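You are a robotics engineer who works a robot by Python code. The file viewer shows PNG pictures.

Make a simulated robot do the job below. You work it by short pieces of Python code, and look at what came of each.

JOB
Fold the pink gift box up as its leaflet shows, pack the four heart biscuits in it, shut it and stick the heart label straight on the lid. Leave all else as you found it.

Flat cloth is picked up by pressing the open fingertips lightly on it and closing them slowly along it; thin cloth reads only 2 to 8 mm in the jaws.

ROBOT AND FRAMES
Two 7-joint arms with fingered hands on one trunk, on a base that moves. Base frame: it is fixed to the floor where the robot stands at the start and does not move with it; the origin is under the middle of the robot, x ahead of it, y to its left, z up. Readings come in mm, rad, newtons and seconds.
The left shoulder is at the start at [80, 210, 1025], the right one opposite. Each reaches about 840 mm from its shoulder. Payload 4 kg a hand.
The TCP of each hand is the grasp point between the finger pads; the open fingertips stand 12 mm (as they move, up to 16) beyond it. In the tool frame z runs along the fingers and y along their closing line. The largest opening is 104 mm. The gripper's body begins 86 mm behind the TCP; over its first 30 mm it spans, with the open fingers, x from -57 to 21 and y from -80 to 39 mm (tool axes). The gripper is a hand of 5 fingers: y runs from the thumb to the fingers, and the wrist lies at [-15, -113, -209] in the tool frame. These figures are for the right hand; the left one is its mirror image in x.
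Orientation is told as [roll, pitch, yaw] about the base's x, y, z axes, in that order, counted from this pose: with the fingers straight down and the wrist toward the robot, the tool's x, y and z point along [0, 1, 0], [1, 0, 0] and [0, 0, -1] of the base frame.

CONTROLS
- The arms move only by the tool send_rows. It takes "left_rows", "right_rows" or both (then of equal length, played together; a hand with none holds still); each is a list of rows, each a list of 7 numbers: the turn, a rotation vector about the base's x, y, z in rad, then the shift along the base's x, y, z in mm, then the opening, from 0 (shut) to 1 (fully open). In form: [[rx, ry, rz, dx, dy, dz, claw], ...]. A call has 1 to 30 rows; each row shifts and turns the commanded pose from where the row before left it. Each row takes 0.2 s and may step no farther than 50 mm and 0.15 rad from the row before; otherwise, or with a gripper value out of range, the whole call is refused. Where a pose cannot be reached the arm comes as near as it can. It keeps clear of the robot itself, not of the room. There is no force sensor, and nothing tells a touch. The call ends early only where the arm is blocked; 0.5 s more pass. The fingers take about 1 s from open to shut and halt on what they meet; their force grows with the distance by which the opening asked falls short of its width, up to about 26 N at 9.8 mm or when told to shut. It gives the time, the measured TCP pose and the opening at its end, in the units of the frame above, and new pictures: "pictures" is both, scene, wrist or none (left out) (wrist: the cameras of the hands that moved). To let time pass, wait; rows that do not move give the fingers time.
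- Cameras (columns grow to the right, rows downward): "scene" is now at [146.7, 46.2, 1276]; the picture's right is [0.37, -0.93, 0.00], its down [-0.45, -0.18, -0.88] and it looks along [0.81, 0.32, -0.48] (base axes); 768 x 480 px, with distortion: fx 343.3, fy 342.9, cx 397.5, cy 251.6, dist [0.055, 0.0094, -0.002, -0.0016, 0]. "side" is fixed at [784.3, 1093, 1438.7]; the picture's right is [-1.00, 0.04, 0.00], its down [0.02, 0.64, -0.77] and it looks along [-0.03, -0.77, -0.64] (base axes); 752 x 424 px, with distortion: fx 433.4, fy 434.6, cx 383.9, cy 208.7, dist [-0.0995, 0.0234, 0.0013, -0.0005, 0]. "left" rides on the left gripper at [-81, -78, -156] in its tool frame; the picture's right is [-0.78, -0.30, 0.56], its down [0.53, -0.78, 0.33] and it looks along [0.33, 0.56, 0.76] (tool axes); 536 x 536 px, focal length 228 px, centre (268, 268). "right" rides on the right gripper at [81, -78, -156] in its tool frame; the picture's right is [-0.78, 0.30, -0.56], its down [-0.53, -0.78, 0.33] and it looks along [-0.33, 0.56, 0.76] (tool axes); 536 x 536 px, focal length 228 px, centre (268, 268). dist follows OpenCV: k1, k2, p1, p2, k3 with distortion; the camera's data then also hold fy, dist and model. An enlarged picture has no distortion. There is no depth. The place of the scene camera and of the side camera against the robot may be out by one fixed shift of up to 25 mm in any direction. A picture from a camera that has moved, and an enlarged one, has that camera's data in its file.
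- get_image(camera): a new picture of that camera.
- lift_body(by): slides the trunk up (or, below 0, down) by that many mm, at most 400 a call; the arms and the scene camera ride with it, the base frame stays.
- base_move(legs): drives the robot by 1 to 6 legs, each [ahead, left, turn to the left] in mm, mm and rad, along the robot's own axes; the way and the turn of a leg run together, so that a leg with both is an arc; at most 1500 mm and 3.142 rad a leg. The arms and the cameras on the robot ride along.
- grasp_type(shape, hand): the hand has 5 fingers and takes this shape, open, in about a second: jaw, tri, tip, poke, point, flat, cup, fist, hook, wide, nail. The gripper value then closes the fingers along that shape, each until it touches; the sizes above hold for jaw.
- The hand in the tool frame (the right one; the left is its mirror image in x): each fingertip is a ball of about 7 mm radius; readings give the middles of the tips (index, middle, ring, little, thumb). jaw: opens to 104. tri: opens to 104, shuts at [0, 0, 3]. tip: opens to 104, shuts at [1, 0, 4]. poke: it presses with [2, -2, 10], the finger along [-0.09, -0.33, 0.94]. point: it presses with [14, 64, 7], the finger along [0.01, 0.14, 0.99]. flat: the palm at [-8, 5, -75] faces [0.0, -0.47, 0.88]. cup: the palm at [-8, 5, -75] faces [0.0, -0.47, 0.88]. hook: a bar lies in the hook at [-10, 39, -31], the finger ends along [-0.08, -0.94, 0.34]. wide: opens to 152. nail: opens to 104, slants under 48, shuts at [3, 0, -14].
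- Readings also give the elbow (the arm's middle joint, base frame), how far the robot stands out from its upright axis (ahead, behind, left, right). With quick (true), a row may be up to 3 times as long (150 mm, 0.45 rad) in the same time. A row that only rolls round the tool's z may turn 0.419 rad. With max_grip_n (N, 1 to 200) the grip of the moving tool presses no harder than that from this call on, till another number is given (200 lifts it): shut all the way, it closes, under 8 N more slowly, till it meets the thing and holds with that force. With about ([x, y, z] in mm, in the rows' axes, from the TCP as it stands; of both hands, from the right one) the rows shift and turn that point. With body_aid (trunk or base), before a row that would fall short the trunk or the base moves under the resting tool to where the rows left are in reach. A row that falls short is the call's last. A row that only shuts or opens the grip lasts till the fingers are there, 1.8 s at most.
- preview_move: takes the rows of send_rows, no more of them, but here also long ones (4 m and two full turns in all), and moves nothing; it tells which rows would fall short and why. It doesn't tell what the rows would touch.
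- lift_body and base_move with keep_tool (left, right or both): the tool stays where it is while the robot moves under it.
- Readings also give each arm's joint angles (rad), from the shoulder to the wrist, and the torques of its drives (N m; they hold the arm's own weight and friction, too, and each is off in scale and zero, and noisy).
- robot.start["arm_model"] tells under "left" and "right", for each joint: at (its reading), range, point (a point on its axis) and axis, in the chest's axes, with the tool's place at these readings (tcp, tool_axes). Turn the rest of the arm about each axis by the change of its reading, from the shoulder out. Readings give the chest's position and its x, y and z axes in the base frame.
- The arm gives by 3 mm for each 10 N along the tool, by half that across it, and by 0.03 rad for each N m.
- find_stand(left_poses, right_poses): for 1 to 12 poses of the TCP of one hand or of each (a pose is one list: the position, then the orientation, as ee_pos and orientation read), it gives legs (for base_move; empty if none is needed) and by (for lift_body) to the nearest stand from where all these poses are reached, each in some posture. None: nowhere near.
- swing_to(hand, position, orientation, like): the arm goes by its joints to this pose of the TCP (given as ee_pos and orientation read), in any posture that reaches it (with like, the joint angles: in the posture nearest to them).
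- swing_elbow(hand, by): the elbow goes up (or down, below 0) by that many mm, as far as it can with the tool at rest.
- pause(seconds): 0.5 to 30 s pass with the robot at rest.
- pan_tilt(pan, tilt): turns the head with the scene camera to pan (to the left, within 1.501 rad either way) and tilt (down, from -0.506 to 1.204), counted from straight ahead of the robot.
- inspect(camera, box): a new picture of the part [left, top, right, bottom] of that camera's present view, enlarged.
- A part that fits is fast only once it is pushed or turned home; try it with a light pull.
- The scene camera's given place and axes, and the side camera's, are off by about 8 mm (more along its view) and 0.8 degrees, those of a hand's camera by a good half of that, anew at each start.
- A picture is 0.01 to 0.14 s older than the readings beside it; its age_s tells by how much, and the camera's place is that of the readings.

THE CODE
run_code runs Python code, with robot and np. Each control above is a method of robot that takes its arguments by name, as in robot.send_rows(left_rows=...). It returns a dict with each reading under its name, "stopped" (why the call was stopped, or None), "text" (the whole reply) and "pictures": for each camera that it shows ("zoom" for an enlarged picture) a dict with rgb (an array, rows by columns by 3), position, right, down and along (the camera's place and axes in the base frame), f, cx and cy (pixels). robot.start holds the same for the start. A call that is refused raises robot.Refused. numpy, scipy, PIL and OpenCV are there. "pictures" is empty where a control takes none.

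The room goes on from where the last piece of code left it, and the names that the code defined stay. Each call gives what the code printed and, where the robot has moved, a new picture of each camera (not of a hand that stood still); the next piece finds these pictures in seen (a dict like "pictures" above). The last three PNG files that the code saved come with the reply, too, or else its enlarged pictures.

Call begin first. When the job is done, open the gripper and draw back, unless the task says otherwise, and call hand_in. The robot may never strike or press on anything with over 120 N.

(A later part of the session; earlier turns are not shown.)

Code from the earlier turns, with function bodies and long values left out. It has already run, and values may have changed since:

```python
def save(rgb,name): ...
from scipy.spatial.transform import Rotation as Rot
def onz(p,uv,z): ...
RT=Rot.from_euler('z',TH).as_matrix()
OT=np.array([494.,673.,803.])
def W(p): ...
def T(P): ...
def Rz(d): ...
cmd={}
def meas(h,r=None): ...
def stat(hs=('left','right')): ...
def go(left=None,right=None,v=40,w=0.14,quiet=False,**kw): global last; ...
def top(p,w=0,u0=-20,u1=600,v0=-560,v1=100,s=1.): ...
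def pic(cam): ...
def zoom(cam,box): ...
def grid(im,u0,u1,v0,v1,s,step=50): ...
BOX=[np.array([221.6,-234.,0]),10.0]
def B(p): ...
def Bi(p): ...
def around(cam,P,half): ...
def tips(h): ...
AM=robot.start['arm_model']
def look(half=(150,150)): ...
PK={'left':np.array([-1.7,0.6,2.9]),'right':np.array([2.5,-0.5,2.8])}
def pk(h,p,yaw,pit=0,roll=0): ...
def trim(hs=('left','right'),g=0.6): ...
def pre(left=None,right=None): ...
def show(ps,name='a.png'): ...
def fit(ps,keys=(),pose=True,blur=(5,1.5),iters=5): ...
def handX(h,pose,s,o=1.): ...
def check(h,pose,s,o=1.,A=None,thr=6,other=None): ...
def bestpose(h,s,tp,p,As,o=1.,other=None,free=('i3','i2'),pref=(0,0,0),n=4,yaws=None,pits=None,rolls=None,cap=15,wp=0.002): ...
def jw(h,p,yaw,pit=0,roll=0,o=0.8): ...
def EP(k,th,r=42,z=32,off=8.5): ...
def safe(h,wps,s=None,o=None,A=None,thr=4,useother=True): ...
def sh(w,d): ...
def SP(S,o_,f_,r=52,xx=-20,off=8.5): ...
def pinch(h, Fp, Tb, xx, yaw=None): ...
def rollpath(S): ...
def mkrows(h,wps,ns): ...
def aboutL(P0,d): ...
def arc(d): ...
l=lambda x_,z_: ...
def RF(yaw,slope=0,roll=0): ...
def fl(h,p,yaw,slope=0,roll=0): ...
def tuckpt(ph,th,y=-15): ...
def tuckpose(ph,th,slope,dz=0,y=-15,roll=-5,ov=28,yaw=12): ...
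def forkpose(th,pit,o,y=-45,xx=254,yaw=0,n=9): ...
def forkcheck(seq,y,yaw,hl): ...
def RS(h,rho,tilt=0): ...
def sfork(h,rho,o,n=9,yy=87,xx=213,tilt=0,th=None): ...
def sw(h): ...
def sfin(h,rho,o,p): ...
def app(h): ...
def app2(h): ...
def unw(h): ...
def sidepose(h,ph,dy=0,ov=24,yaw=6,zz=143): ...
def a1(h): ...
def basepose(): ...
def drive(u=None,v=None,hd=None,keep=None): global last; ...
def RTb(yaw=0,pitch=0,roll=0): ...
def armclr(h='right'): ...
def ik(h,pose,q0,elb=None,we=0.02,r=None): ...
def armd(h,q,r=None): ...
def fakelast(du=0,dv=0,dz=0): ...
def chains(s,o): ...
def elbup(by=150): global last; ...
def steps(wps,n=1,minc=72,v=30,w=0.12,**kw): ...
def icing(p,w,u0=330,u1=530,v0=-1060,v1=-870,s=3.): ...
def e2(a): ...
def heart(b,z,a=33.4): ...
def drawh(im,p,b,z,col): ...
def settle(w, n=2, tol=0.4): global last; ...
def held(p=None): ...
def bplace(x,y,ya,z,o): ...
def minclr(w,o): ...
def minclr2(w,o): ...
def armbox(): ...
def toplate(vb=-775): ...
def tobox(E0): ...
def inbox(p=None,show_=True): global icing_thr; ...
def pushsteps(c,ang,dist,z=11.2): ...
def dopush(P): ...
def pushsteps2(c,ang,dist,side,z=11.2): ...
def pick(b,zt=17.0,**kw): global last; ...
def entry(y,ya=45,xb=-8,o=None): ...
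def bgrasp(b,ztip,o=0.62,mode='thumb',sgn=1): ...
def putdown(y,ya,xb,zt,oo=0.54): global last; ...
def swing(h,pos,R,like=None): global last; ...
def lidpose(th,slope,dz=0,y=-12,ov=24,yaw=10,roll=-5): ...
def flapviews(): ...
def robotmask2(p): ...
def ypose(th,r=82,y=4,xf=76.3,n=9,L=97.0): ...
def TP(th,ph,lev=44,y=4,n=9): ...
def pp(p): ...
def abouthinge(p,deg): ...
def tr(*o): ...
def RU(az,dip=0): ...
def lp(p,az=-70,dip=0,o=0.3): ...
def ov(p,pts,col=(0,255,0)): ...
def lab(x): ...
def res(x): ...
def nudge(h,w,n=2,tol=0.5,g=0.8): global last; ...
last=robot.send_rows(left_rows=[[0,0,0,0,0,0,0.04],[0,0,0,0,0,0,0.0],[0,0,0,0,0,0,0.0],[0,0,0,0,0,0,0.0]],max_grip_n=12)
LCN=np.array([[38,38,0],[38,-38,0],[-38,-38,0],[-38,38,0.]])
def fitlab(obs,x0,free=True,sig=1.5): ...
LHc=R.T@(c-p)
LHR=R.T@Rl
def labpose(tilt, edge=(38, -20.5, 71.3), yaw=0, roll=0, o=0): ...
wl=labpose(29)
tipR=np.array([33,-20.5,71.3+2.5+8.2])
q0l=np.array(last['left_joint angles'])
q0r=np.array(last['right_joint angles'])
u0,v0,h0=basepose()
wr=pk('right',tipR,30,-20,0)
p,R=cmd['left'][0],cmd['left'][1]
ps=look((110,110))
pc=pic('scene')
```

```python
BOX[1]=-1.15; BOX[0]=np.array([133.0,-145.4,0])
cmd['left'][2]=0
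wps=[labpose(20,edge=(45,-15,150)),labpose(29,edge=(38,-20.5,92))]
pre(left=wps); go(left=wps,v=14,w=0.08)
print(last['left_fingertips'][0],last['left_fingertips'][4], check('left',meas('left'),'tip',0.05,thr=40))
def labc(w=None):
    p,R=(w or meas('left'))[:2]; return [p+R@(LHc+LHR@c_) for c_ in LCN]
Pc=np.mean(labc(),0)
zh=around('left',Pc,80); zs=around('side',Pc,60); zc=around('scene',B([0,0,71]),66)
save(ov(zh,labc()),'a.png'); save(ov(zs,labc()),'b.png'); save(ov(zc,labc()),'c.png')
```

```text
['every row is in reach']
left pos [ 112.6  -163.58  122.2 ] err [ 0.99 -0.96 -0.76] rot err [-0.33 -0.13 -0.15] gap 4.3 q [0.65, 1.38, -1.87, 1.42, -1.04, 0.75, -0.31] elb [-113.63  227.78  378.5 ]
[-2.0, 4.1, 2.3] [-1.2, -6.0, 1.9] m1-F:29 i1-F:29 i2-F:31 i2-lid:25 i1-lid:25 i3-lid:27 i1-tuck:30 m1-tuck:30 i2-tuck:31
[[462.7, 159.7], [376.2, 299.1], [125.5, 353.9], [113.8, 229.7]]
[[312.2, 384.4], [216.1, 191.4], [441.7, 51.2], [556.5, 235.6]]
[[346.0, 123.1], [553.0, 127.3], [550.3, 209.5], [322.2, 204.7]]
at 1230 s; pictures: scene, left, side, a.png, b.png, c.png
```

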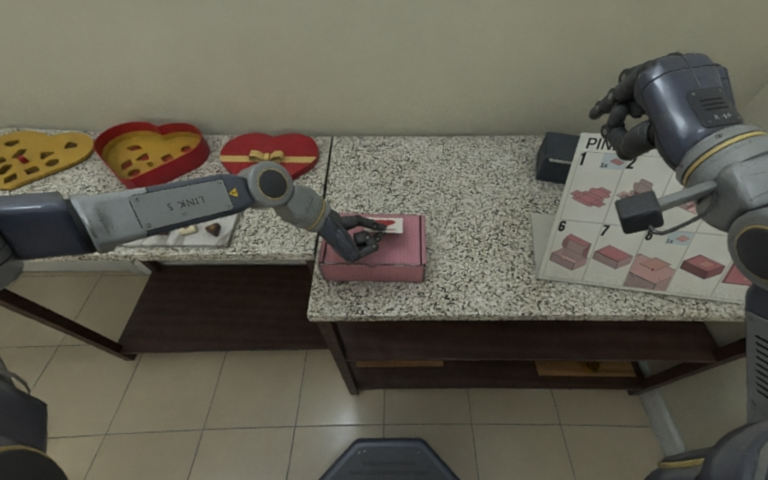

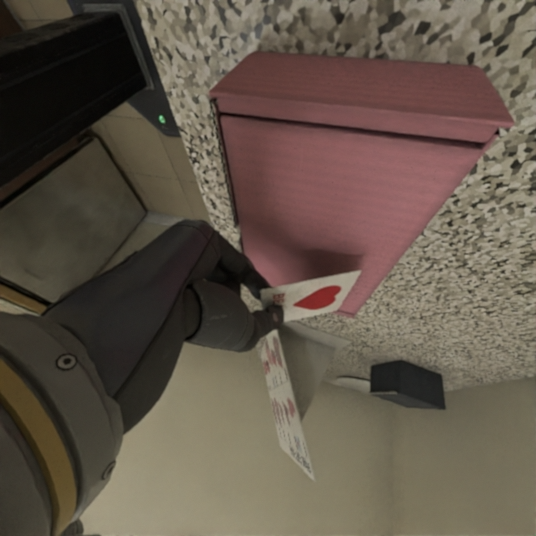

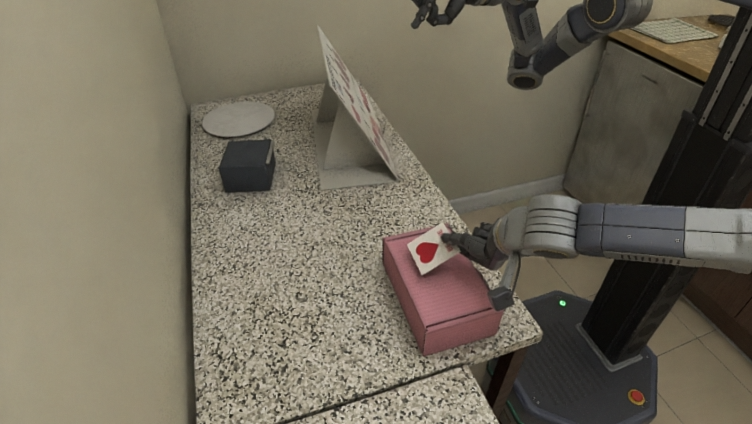

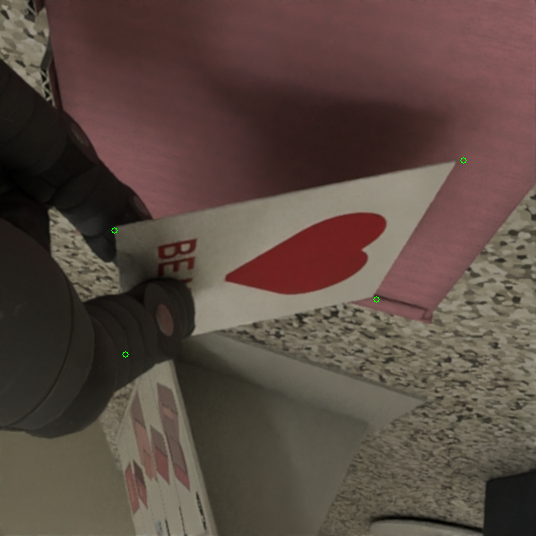

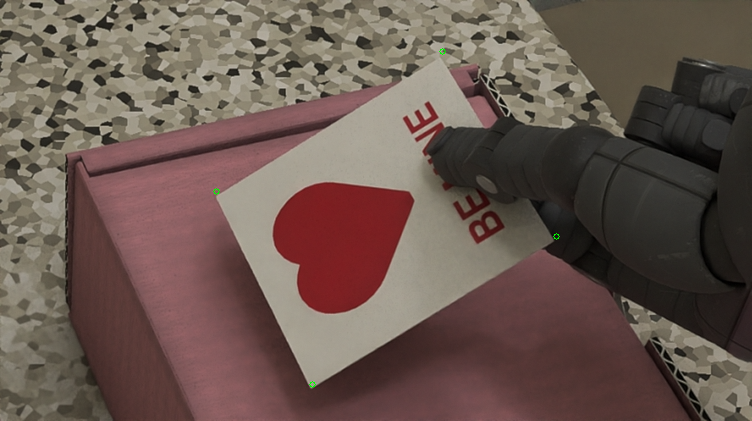

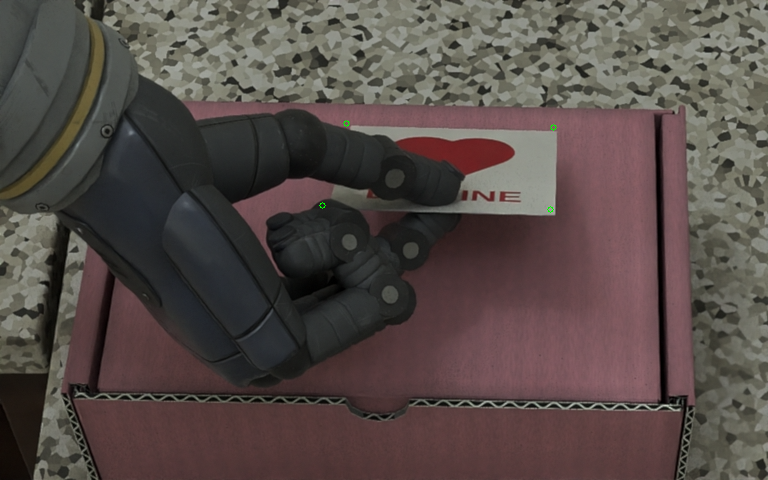

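```python
obs=[(zs,{0:(312,388),1:(217,196),2:(440,56),3:(554,240)},1),(zc,{0:(350,125),1:(557,131),2:(555,215)},1),(zh,{0:(456,161),1:(370,298),3:(112,230)},0.7)]
p,R=meas('left')
c,Rl=fitlab(obs,np.r_[Pc,Rot.from_matrix(R@LHR).as_rotvec()])
print('pred',Pc,Rot.from_matrix(R@LHR).as_euler('ZYX',degrees=True))
print(R.T@(c-p),LHc)
# lid edges in the scene picture
im=top(zc,71,u0=50,u1=220,v0=-270,v1=-20,s=4); save(grid(im,50) if False else im,'a.png')
im2=top(zs,71,u0=50,u1=220,v0=-270,v1=-20,s=4); save(im2,'b.png')
def on(p,uv,z): return T(onz(p,uv,OT[2]+z)) 
```

```text
c [ 137.6 -168.7  108. ] ypr [-1.48 28.8   0.02] off [ 0.2  0.5 -1.2  0.1  0.1  0.6 -0.3 -0.6  0.7] res [-0.8 -0.4 -0.8  0.   1.   0.6  0.6 -0.4  0.1  0.3 -0.8  0.2  0.8  0.1  0.3 -0.2 -0.9  0.   0.1  0.4 -0.3  0.2  0.9 -0.5 -0.3  0.  -0.2 -0.4  0.4]
pred [ 138.37 -167.09  109.75] [-1.48 28.86 -0.37]
[-21.17  -1.92  20.07] [-21.75  -3.8   18.54]
at 1230 s; pictures: a.png, b.png
```

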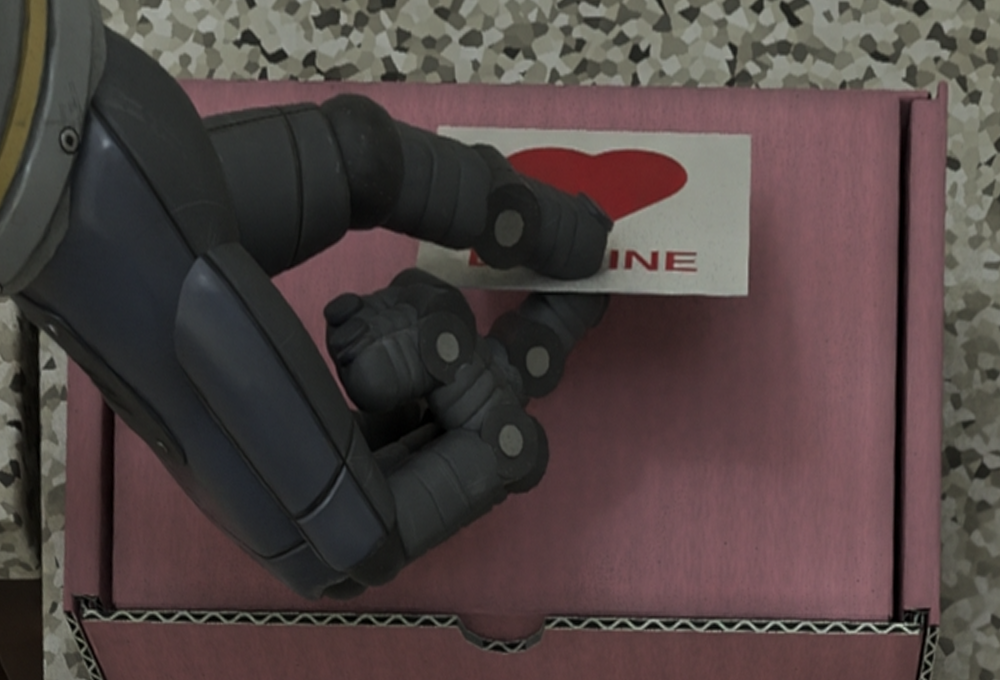

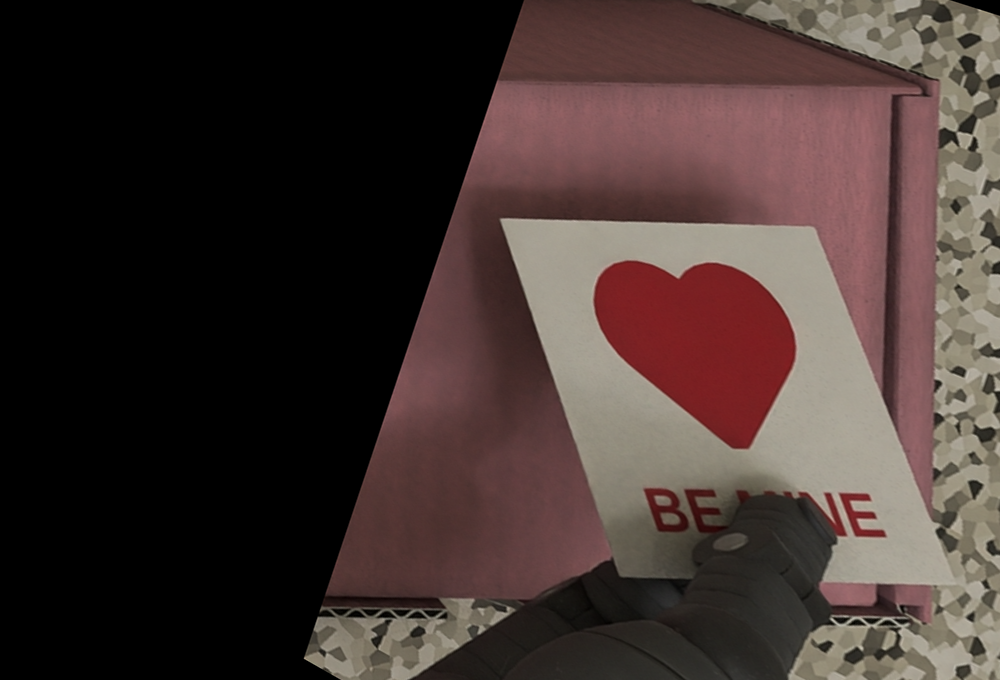

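```python
LHc=R.T@(c-p); LHR=R.T@Rl
EDGE=np.array([36.8,-20.3,71.0]); up=lambda z:np.array([0,0,float(z)])
def rp(p,o=0): 
    w=pk('right',p,40,-20,28); return (w[0],w[1],0)
wps=[rp([20,-150,230]),rp([33,-20.3,135])]
pre(right=wps)
for w_ in wps+[rp([33,-20.3,81])]: print(check('right',w_,'poke',0,other=(labpose(29,EDGE),'tip',0.1),thr=15), '|',check('right',w_,'poke',0,other=(meas('left'),'tip',0.1),thr=15))
X,r_,nm=handX('right',rp([33,-20.3,81]),'poke',0); wl=labpose(29,EDGE); Lc=wl[0]+wl[1]@LHc; Rl_=wl[1]@LHR
L=(X-Lc)@Rl_; d=np.hypot(np.linalg.norm(np.maximum(np.abs(L[:,:2])-38,0),axis=1),L[:,2])-r_
print([(n,round(min(d[i] for i in range(len(d)) if nm[i]==n),1)) for n in dict.fromkeys(nm[i] for i in np.argsort(d)[:30])][:6])
```

```text
['every row is in reach']
 | 
 | 
i3-lid:3 | i3-lid:3
[('i3', np.float64(-0.1)), ('t2', np.float64(7.1)), ('t3', np.float64(12.5)), ('i2', np.float64(14.0)), ('t1', np.float64(16.6)), ('m2', np.float64(28.1))]
at 1230 s; pictures: scene, side
```

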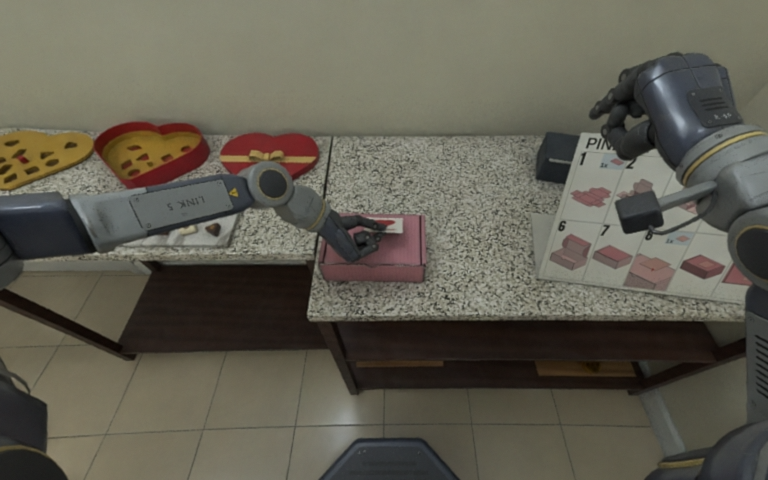

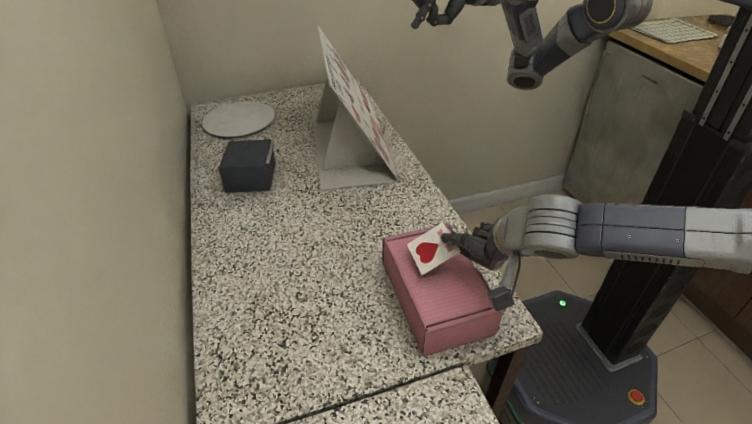

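```python
def rp(p,o=0): 
    w=pk('right',p,52,-18,24); return (w[0],w[1],0)
X,r_,nm=handX('right',rp([33,-20.3,81]),'poke',0)
L=(X-Lc)@Rl_; d=np.hypot(np.linalg.norm(np.maximum(np.abs(L[:,:2])-38,0),axis=1),L[:,2])-r_
print([(n,round(min(d[i] for i in range(len(d)) if nm[i]==n),1)) for n in dict.fromkeys(nm[i] for i in np.argsort(d)[:30])][:6], check('right',rp([33,-20.3,79]),'poke',0,other=(labpose(29,EDGE),'tip',0.1),thr=15))
wps=[rp([20,-150,230]),rp([33,-20.3,135])]
pre(right=wps)
cmd['right'][2]=0
go(right=wps,v=25,w=0.1); print(armclr('right'))
w_=labpose(29,EDGE+up(5)); go(left=[w_],v=5,w=0.05); nudge('left',w_)
print([np.round(Bi(c_),1) for c_ in labc()])
zh=around('left',np.mean(labc(),0),80); zs=around('side',np.mean(labc(),0),50); zr=around('right',np.mean(labc(),0),90)
save(ov(zh,labc()),'a.png'); save(ov(zs,labc()),'b.png'); save(ov(zr,labc()),'c.png')
```

```text
[('i3', np.float64(-0.1)), ('t2', np.float64(10.9)), ('i2', np.float64(14.2)), ('t3', np.float64(16.1)), ('t1', np.float64(24.1)), ('m2', np.float64(31.1))] i3-lid:1 i2-lid:14
['every row is in reach']
right pos [ 167.27 -169.62  137.  ] err [-0.97 -1.1   0.38] rot err [ 0.03  0.05 -0.18] gap 0.0 q [0.45, 0.97, -1.12, 1.07, 1.7, -0.96, -0.61] elb [-125.1  -505.88  251.1 ]
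leaflet 180 wall 647 elbow [-124. -509.  251.] wrist [ 136. -362.  279.]
left pos [ 112.47 -161.56  108.3 ] err [ 1.33 -0.79 -0.4 ] rot err [ 0.02 -0.2  -0.22] gap 4.0 q [0.65, 1.35, -1.88, 1.41, -1.05, 0.74, -0.34] elb [-115.28  225.04  368.8 ]
at [-0.9  1.9 -1.8]
[array([36.2, 19.2, 74.4]), array([ 35.7, -56.8,  74.4]), array([-30.9, -56.4, 111. ]), array([-30.4,  19.6, 111.1])]
[[459.7, 161.5], [375.3, 300.2], [129.0, 353.0], [118.7, 228.5]]
[[298.7, 412.6], [186.7, 184.8], [449.8, 22.3], [583.4, 240.1]]
[[323.2, 182.8], [402.1, 384.2], [180.5, 411.4], [132.5, 148.0]]
at 1237 s; pictures: scene, right, left, side, a.png, b.png, c.png
```

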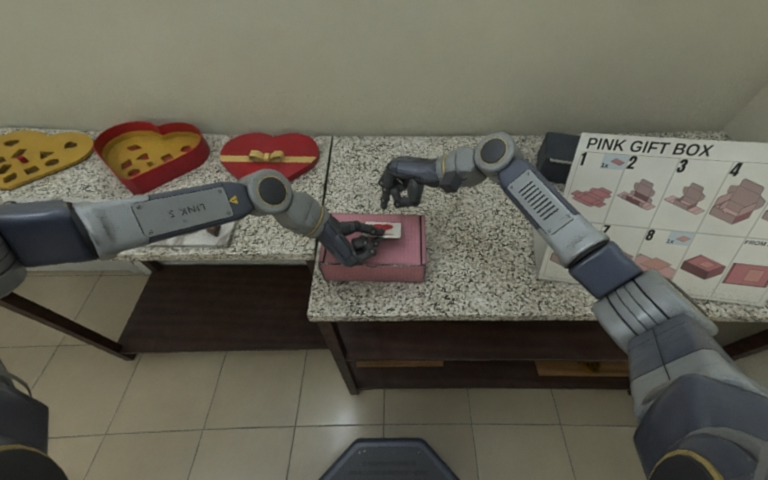

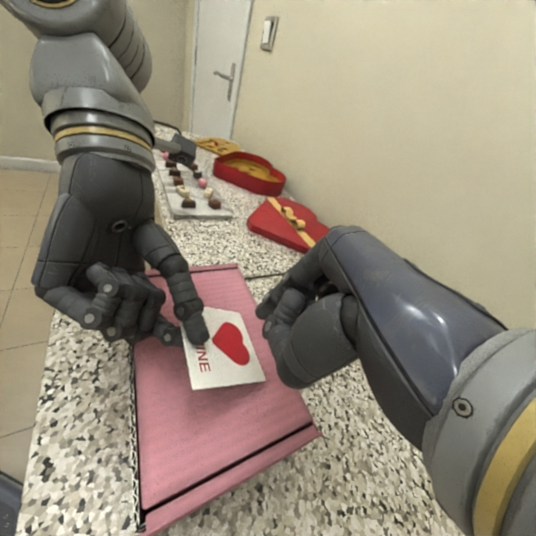

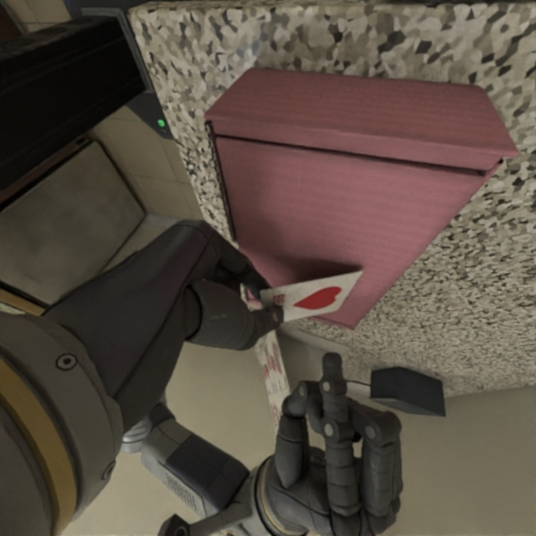

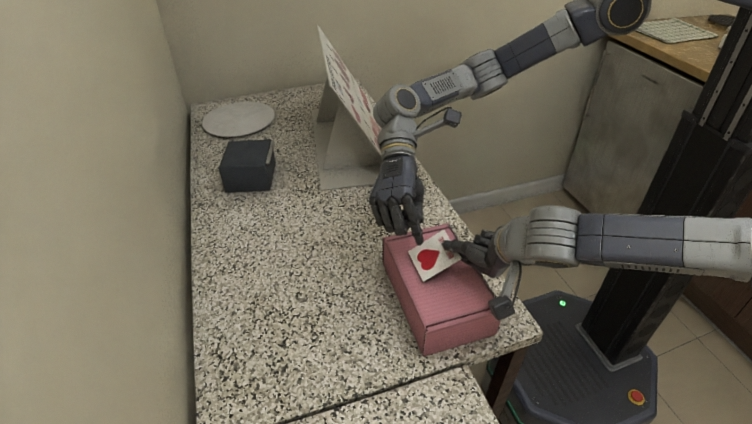

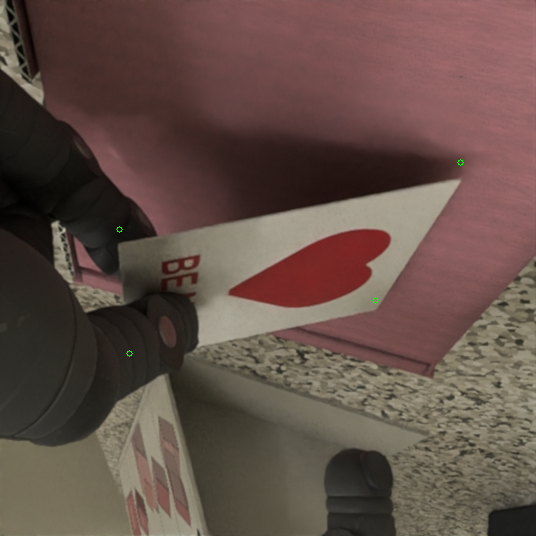

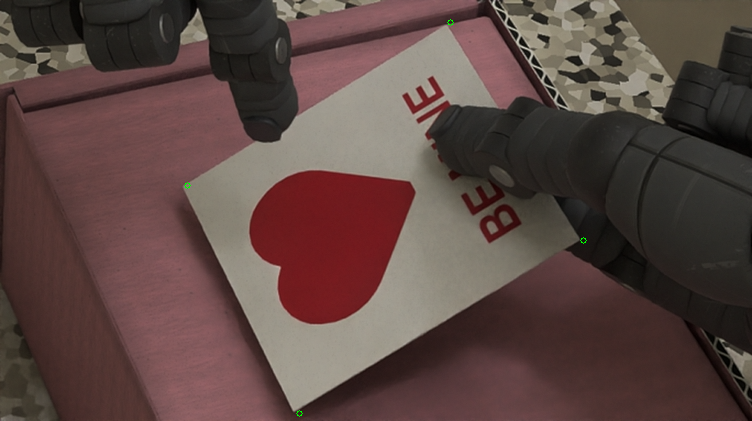

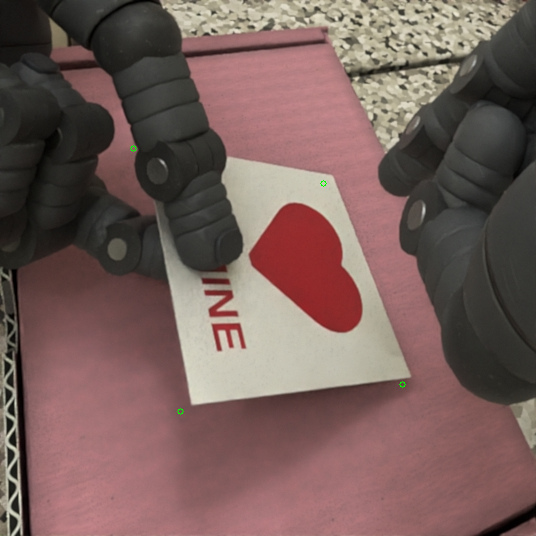

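```python
def rel(left=None,right=None,n=2,ol=None,orr=None,**kw):
    global last
    a={}
    for h,d,o in (('left',left,ol),('right',right,orr)):
        if d is None: continue
        if o is not None: cmd[h][2]=o
        dt=Rz(BOX[1])@np.array(d,float); cmd[h][0]=cmd[h][0]+dt
        a[h+'_rows']=[[0,0,0,*(RT@dt/n).tolist(),cmd[h][2]]]*n
    last=robot.send_rows(**a,**kw)
    if last['stopped'] or 'short' in last['text']: print('STOP',last['stopped'],[l for l in last['text'].split('\n') if 'short' in l])
rel(left=[0.4,-1.0,-3.0],n=3)
print([np.round(Bi(c_),1) for c_ in labc()], check('left',meas('left'),'tip',0.05,thr=12),last['left_finger_gap'])
zh=zoom('left',[230,220,390,380]); zs=around('side',np.mean(labc(),0),50); zr=around('right',np.mean(labc(),0),70)
save(ov(zh,labc()),'a.png'); save(ov(zs,labc()),'b.png'); save(ov(zr,labc()),'c.png')
```

```text
[array([36.3, 16.9, 71.8]), array([ 35.9, -59.1,  71.7]), array([-30.6, -58.8, 108.4]), array([-30.3,  17.2, 108.4])] m1-F:11 i1-F:12 i2-lid:7 i1-lid:7 i3-lid:9 3.8
[[443.6, 164.6], [360.1, 300.7], [115.1, 354.2], [105.3, 232.5]]
[[301.5, 413.0], [189.9, 186.1], [451.7, 23.9], [584.6, 240.9]]
[[336.3, 158.5], [438.2, 419.4], [154.8, 459.3], [92.0, 116.9]]
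at 1238 s; pictures: scene, left, side, a.png, b.png, c.png
```

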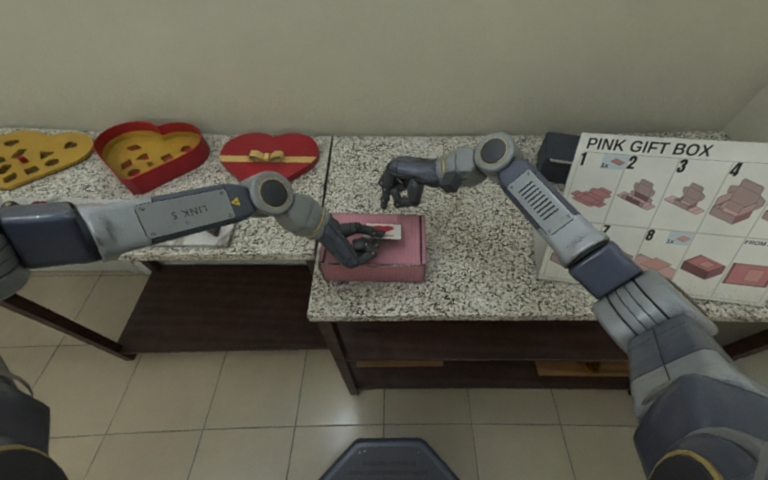

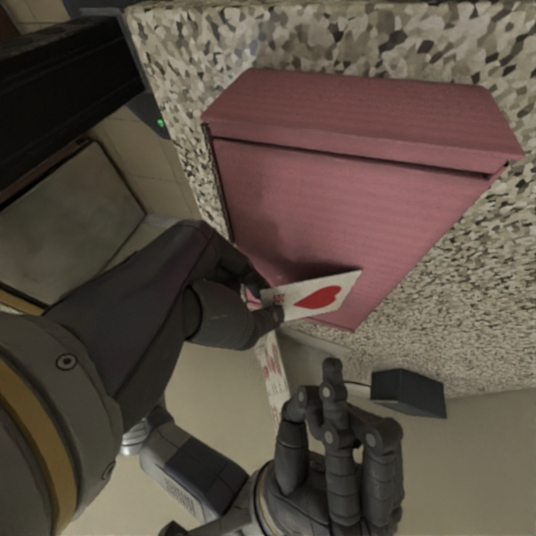

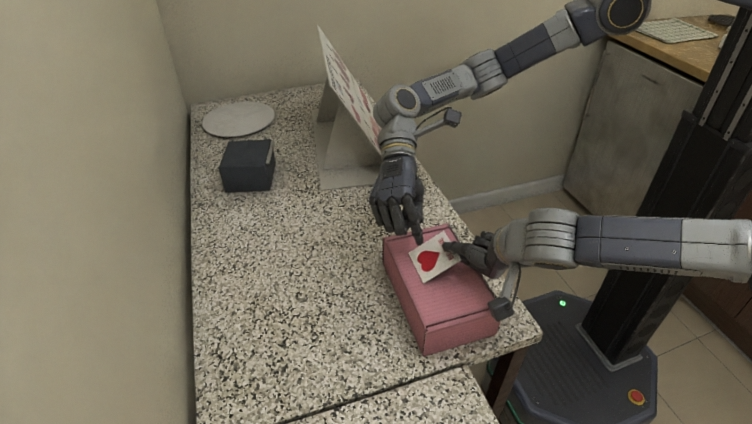

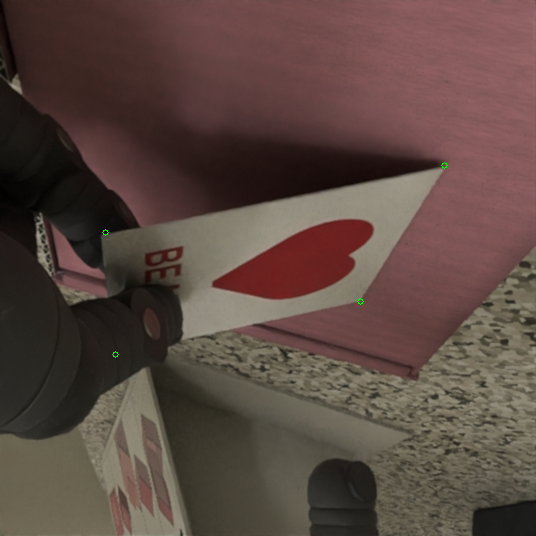

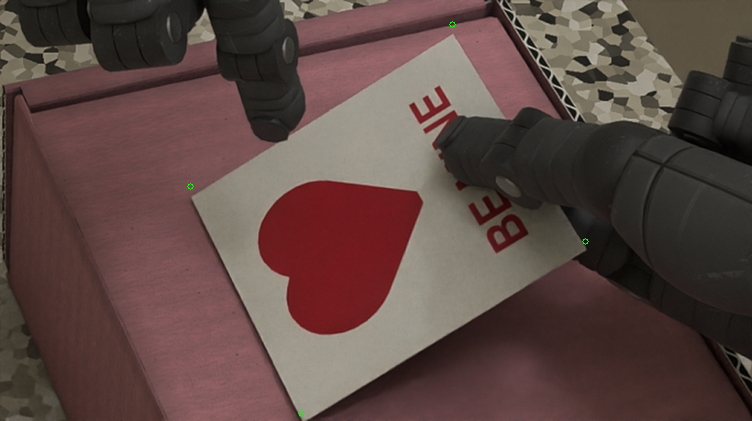

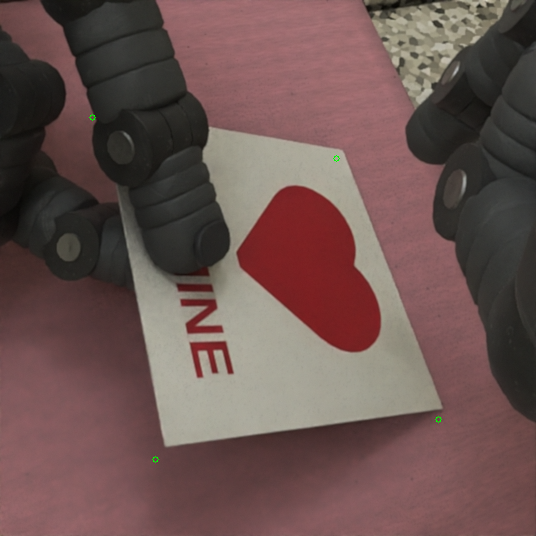

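```python
zc=around('scene',B([0,0,71]),66)
obs=[(zs,{0:(303,419),1:(192,198),2:(455,35),3:(586,250)},1),(zr,{0:(344,150),1:(442,408),2:(165,446)},0.5),(zh,{0:(446,167),1:(361,301),3:(103,234)},0.7)]
p,R=meas('left')
c,Rl=fitlab(obs,np.r_[np.mean(labc(),0),Rot.from_matrix(R@LHR).as_rotvec()])
print([np.round(Bi(c+Rl@c_),1) for c_ in LCN])
save(top(zc,71,u0=50,u1=220,v0=-270,v1=-20,s=4),'a.png')
zs2=around('side',B([0,0,71]),95); save(top(zs2,71,u0=50,u1=220,v0=-270,v1=-20,s=4),'b.png')
print(Bi(tips('right')[0]),last['right_fingertips'][0])
```

```text
c [ 136.2 -164.7   89.6] ypr [-1.18 28.3   1.2 ] off [-0.8 -0.1 -1.1  1.8  0.4 -0.1 -0.9 -0.4  1.2] res [-0.4  1.6  0.2 -1.4 -0.4  0.4  0.6 -0.7 -0.5 -0.1 -0.7 -0.3 -0.3  0.2 -0.1 -0.2  0.3  1.2  0.3 -0.1  0.4  0.5 -0.3 -0.9  0.   0.1 -0.6 -0.2  0.8]
[array([37.5, 18.8, 72.3]), array([ 36.7, -57.2,  70.9]), array([-30.2, -57.2, 106.9]), array([-29.4,  18.8, 108.3])]
[ 33.05 -21.99 134.81] [2.8, -0.4, 3.4]
at 1238 s; pictures: a.png, b.png
```

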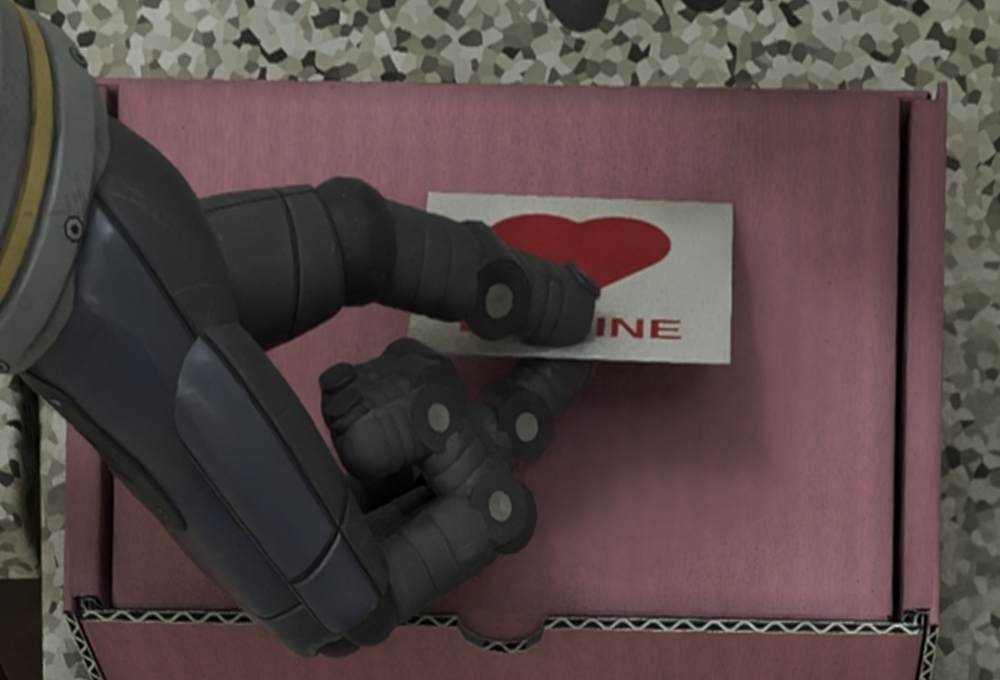

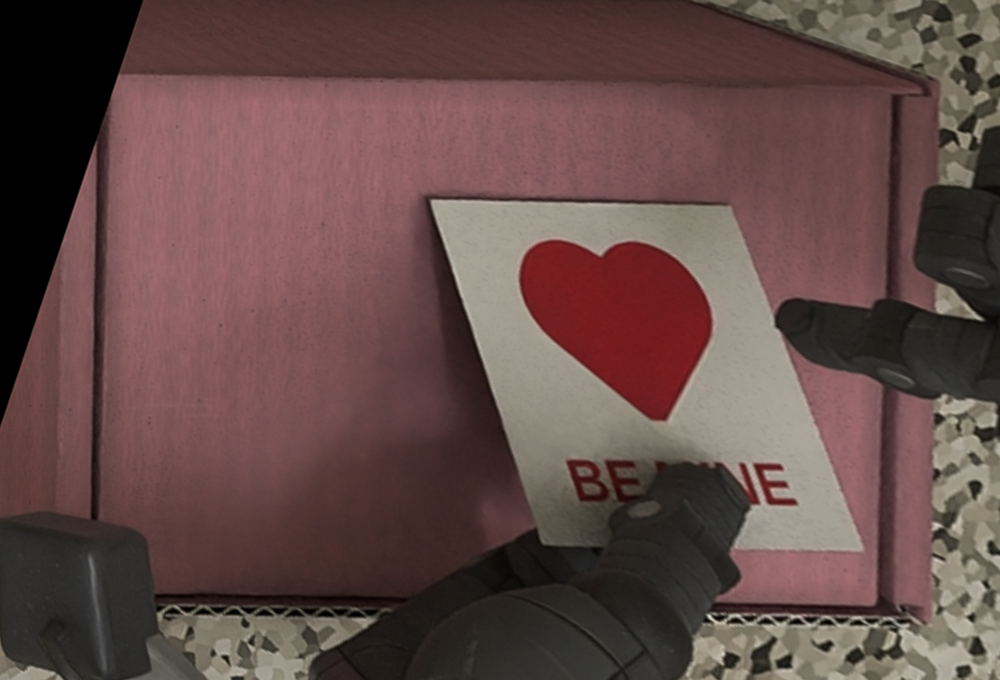

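```python
rel(left=[-0.3,-0.3,-1.2],n=2)
print([np.round(Bi(c_),1) for c_ in labc()])
trim(['right'])
go(right=[rp([33,-19.5,100]),rp([33,-19.5,85])],v=8,quiet=True); print(Bi(tips('right')[0]))
zh=zoom('left',[230,220,390,380]); zs=around('side',B([15,-20,80]),50)
save(zh['rgb'],'a.png'); save(zs['rgb'],'b.png'); print(last['right_joint torques'])
```

```text
[array([36., 16., 70.]), array([ 35.6, -60. ,  69.9]), array([-30.9, -59.7, 106.6]), array([-30.5,  16.3, 106.6])]
[ 31.18 -18.25  85.11]
[0.99, 15.45, 3.63, 3.71, 0.75, 0.38, 0.02]
at 1240 s; pictures: scene, right, side, a.png, b.png
```

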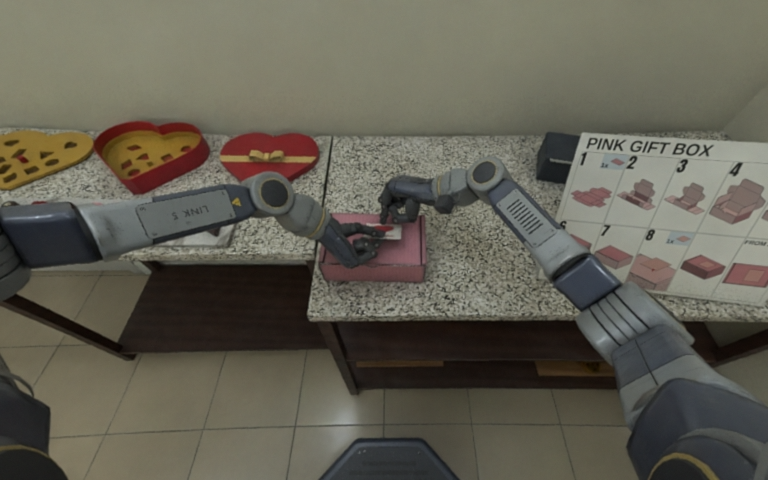

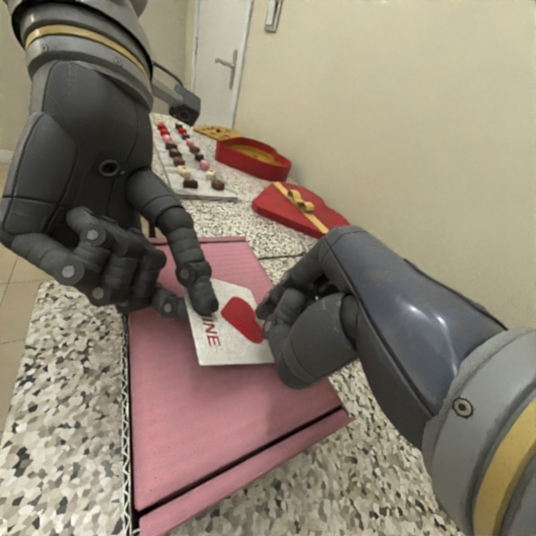

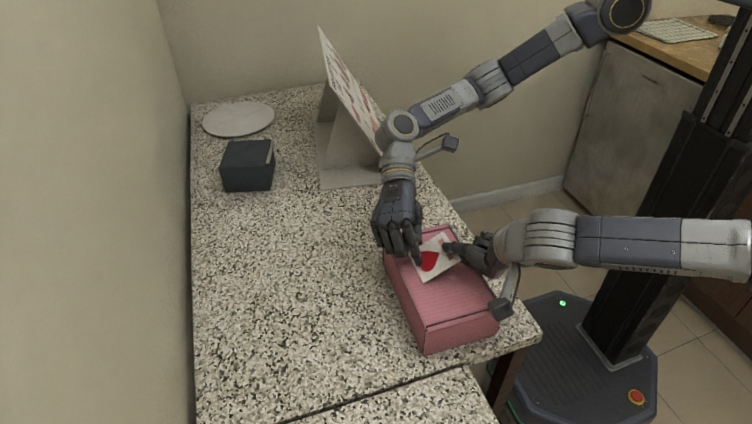

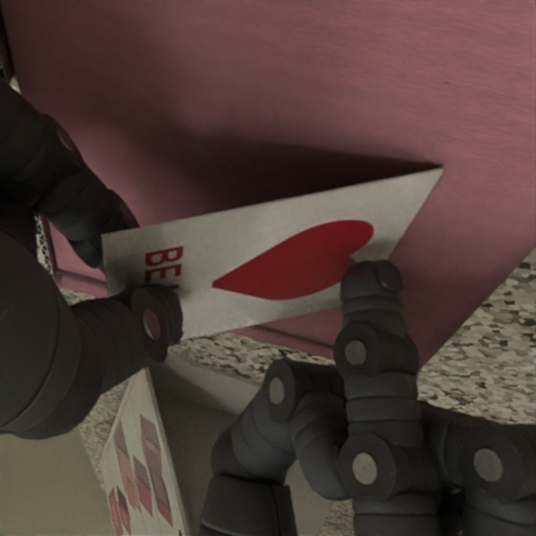

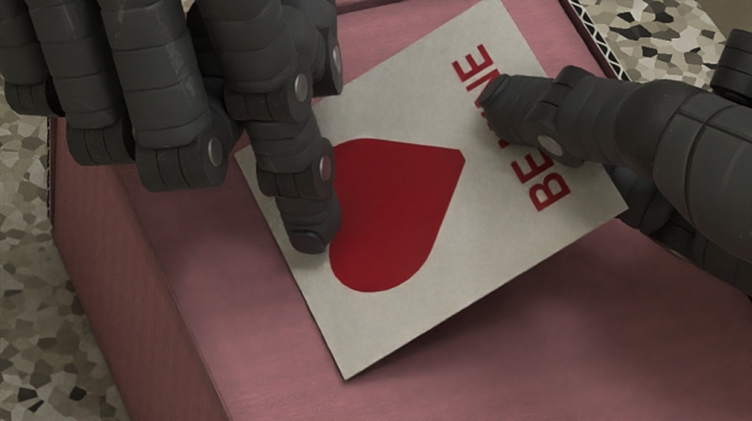

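```python
rel(right=[1.2,-0.7,-4.6],n=4)
print(Bi(tips('right')[0]),last['right_fingertips'][0],last['right_joint torques'])
zh=zoom('left',[230,220,390,380]); zs=around('side',B([15,-20,80]),50)
save(zh['rgb'],'a.png'); save(zs['rgb'],'b.png')
```

```text
[ 32.95 -19.37  82.3 ] [2.8, -0.4, 3.4] [0.65, 15.14, 3.14, 3.5, 0.66, 0.48, 0.08]
at 1241 s; pictures: scene, right, side, a.png, b.png
```

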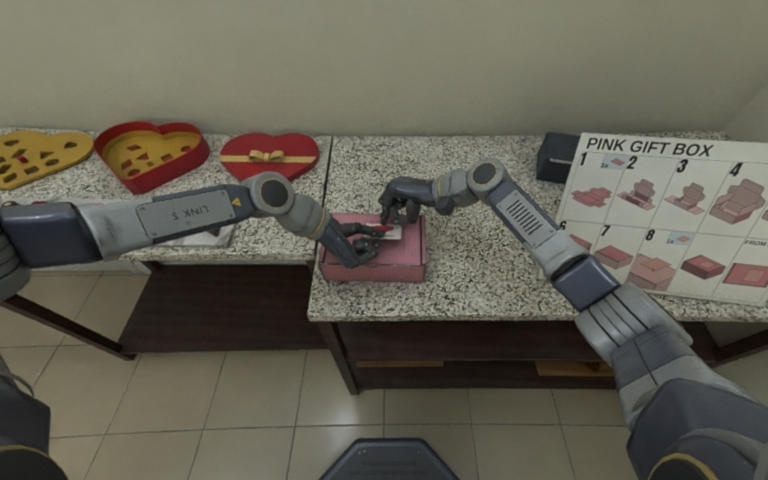

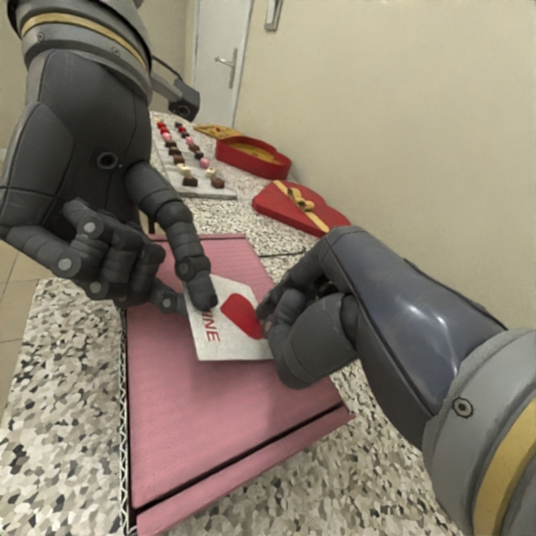

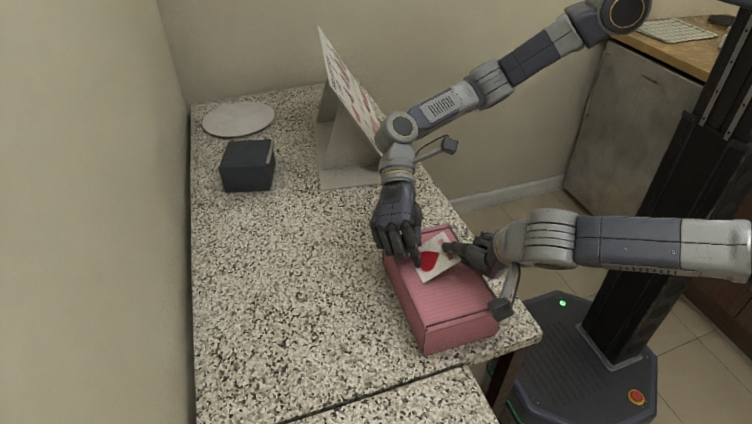

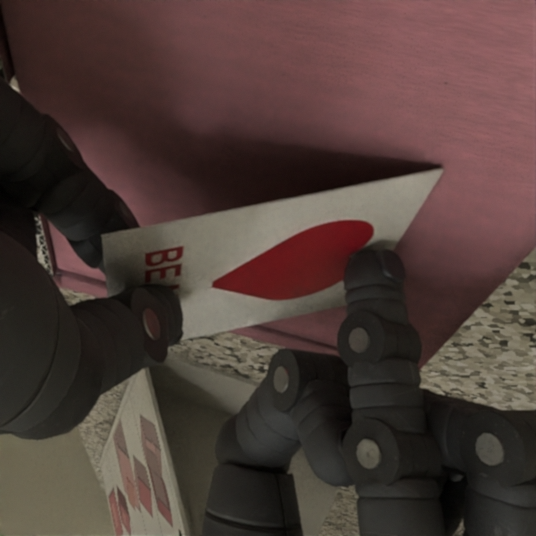

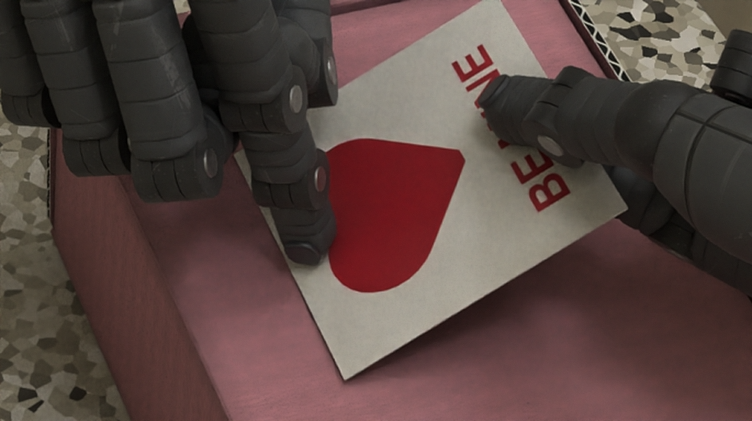

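```python
rel(right=[0,0,-2.0],n=3)
print(Bi(tips('right')[0]),last['right_fingertips'][0],last['right_joint torques'])
zh2=zoom('left',[230,220,390,380]); zs2=around('side',B([15,-20,80]),50)
save(zh2['rgb'],'a.png'); save(zs2['rgb'],'b.png')
```

```text
[ 33.5  -19.71  80.35] [1.8, -0.2, 2.4] [1.22, 15.24, 2.62, 3.06, 0.61, 0.39, -0.04]
at 1242 s; pictures: scene, side, a.png, b.png
```

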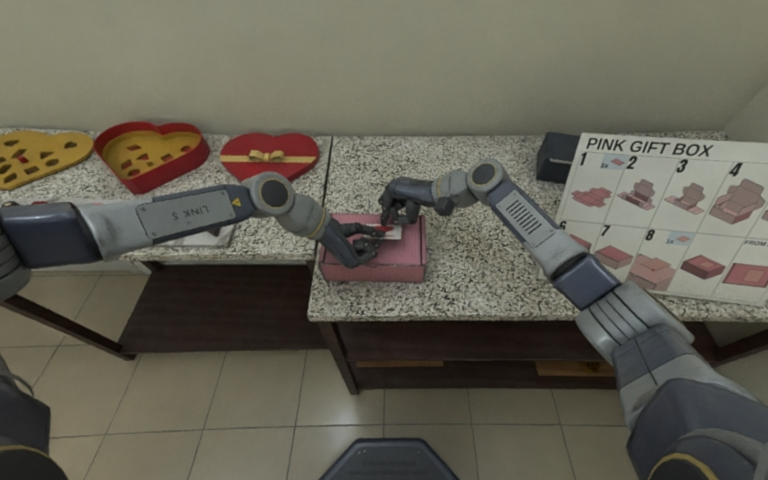

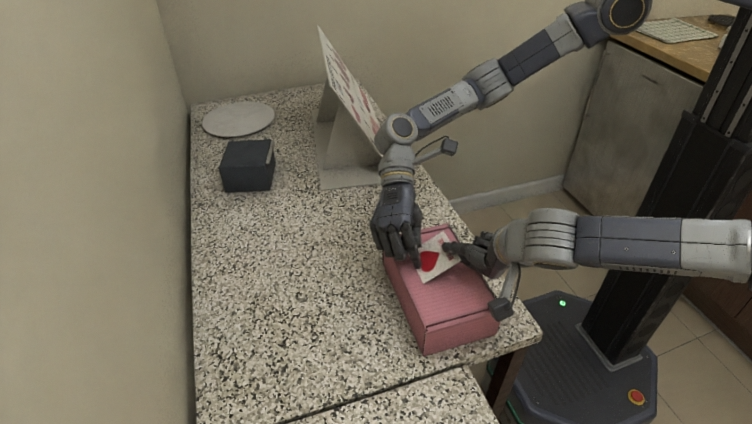

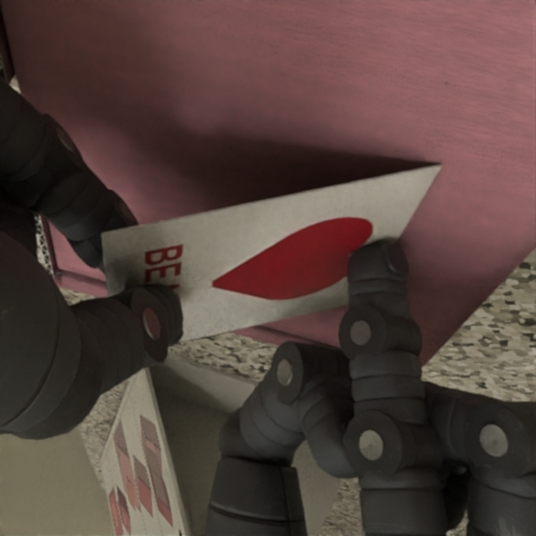

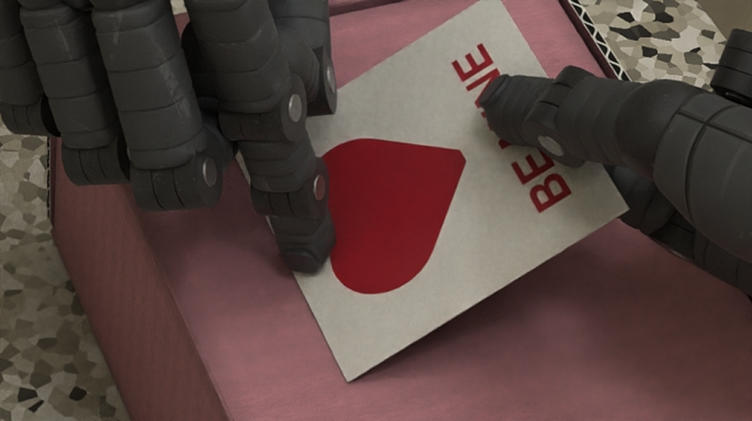

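```python
rel(left=[0,0,2.5],right=[0,0,-0.5],n=3,ol=0.1)
rel(left=[0,0,0],n=2)
print(last['left_finger_gap'],[Bi(t) for t in tips('left')[[0,4]]],Bi(tips('right')[0]),last['right_fingertips'][0],check('left',meas('left'),'tip',0.1,thr=12))
zh2=zoom('left',[230,220,390,380]); zs2=around('side',B([15,-20,80]),50); zr=around('right',B([-10,-20,85]),100)
save(zh2['rgb'],'a.png'); save(zs2['rgb'],'b.png'); save(zr['rgb'],'c.png')
```

```text
8.6 [array([-24.96, -16.07,  97.95]), array([-17.15, -16.54, 113.56])] [ 34.67 -20.74  77.99] [2.0, -0.9, 3.8] i2-lid:9 i1-lid:9 i3-lid:11
at 1244 s; pictures: scene, left, side, a.png, b.png, c.png
```

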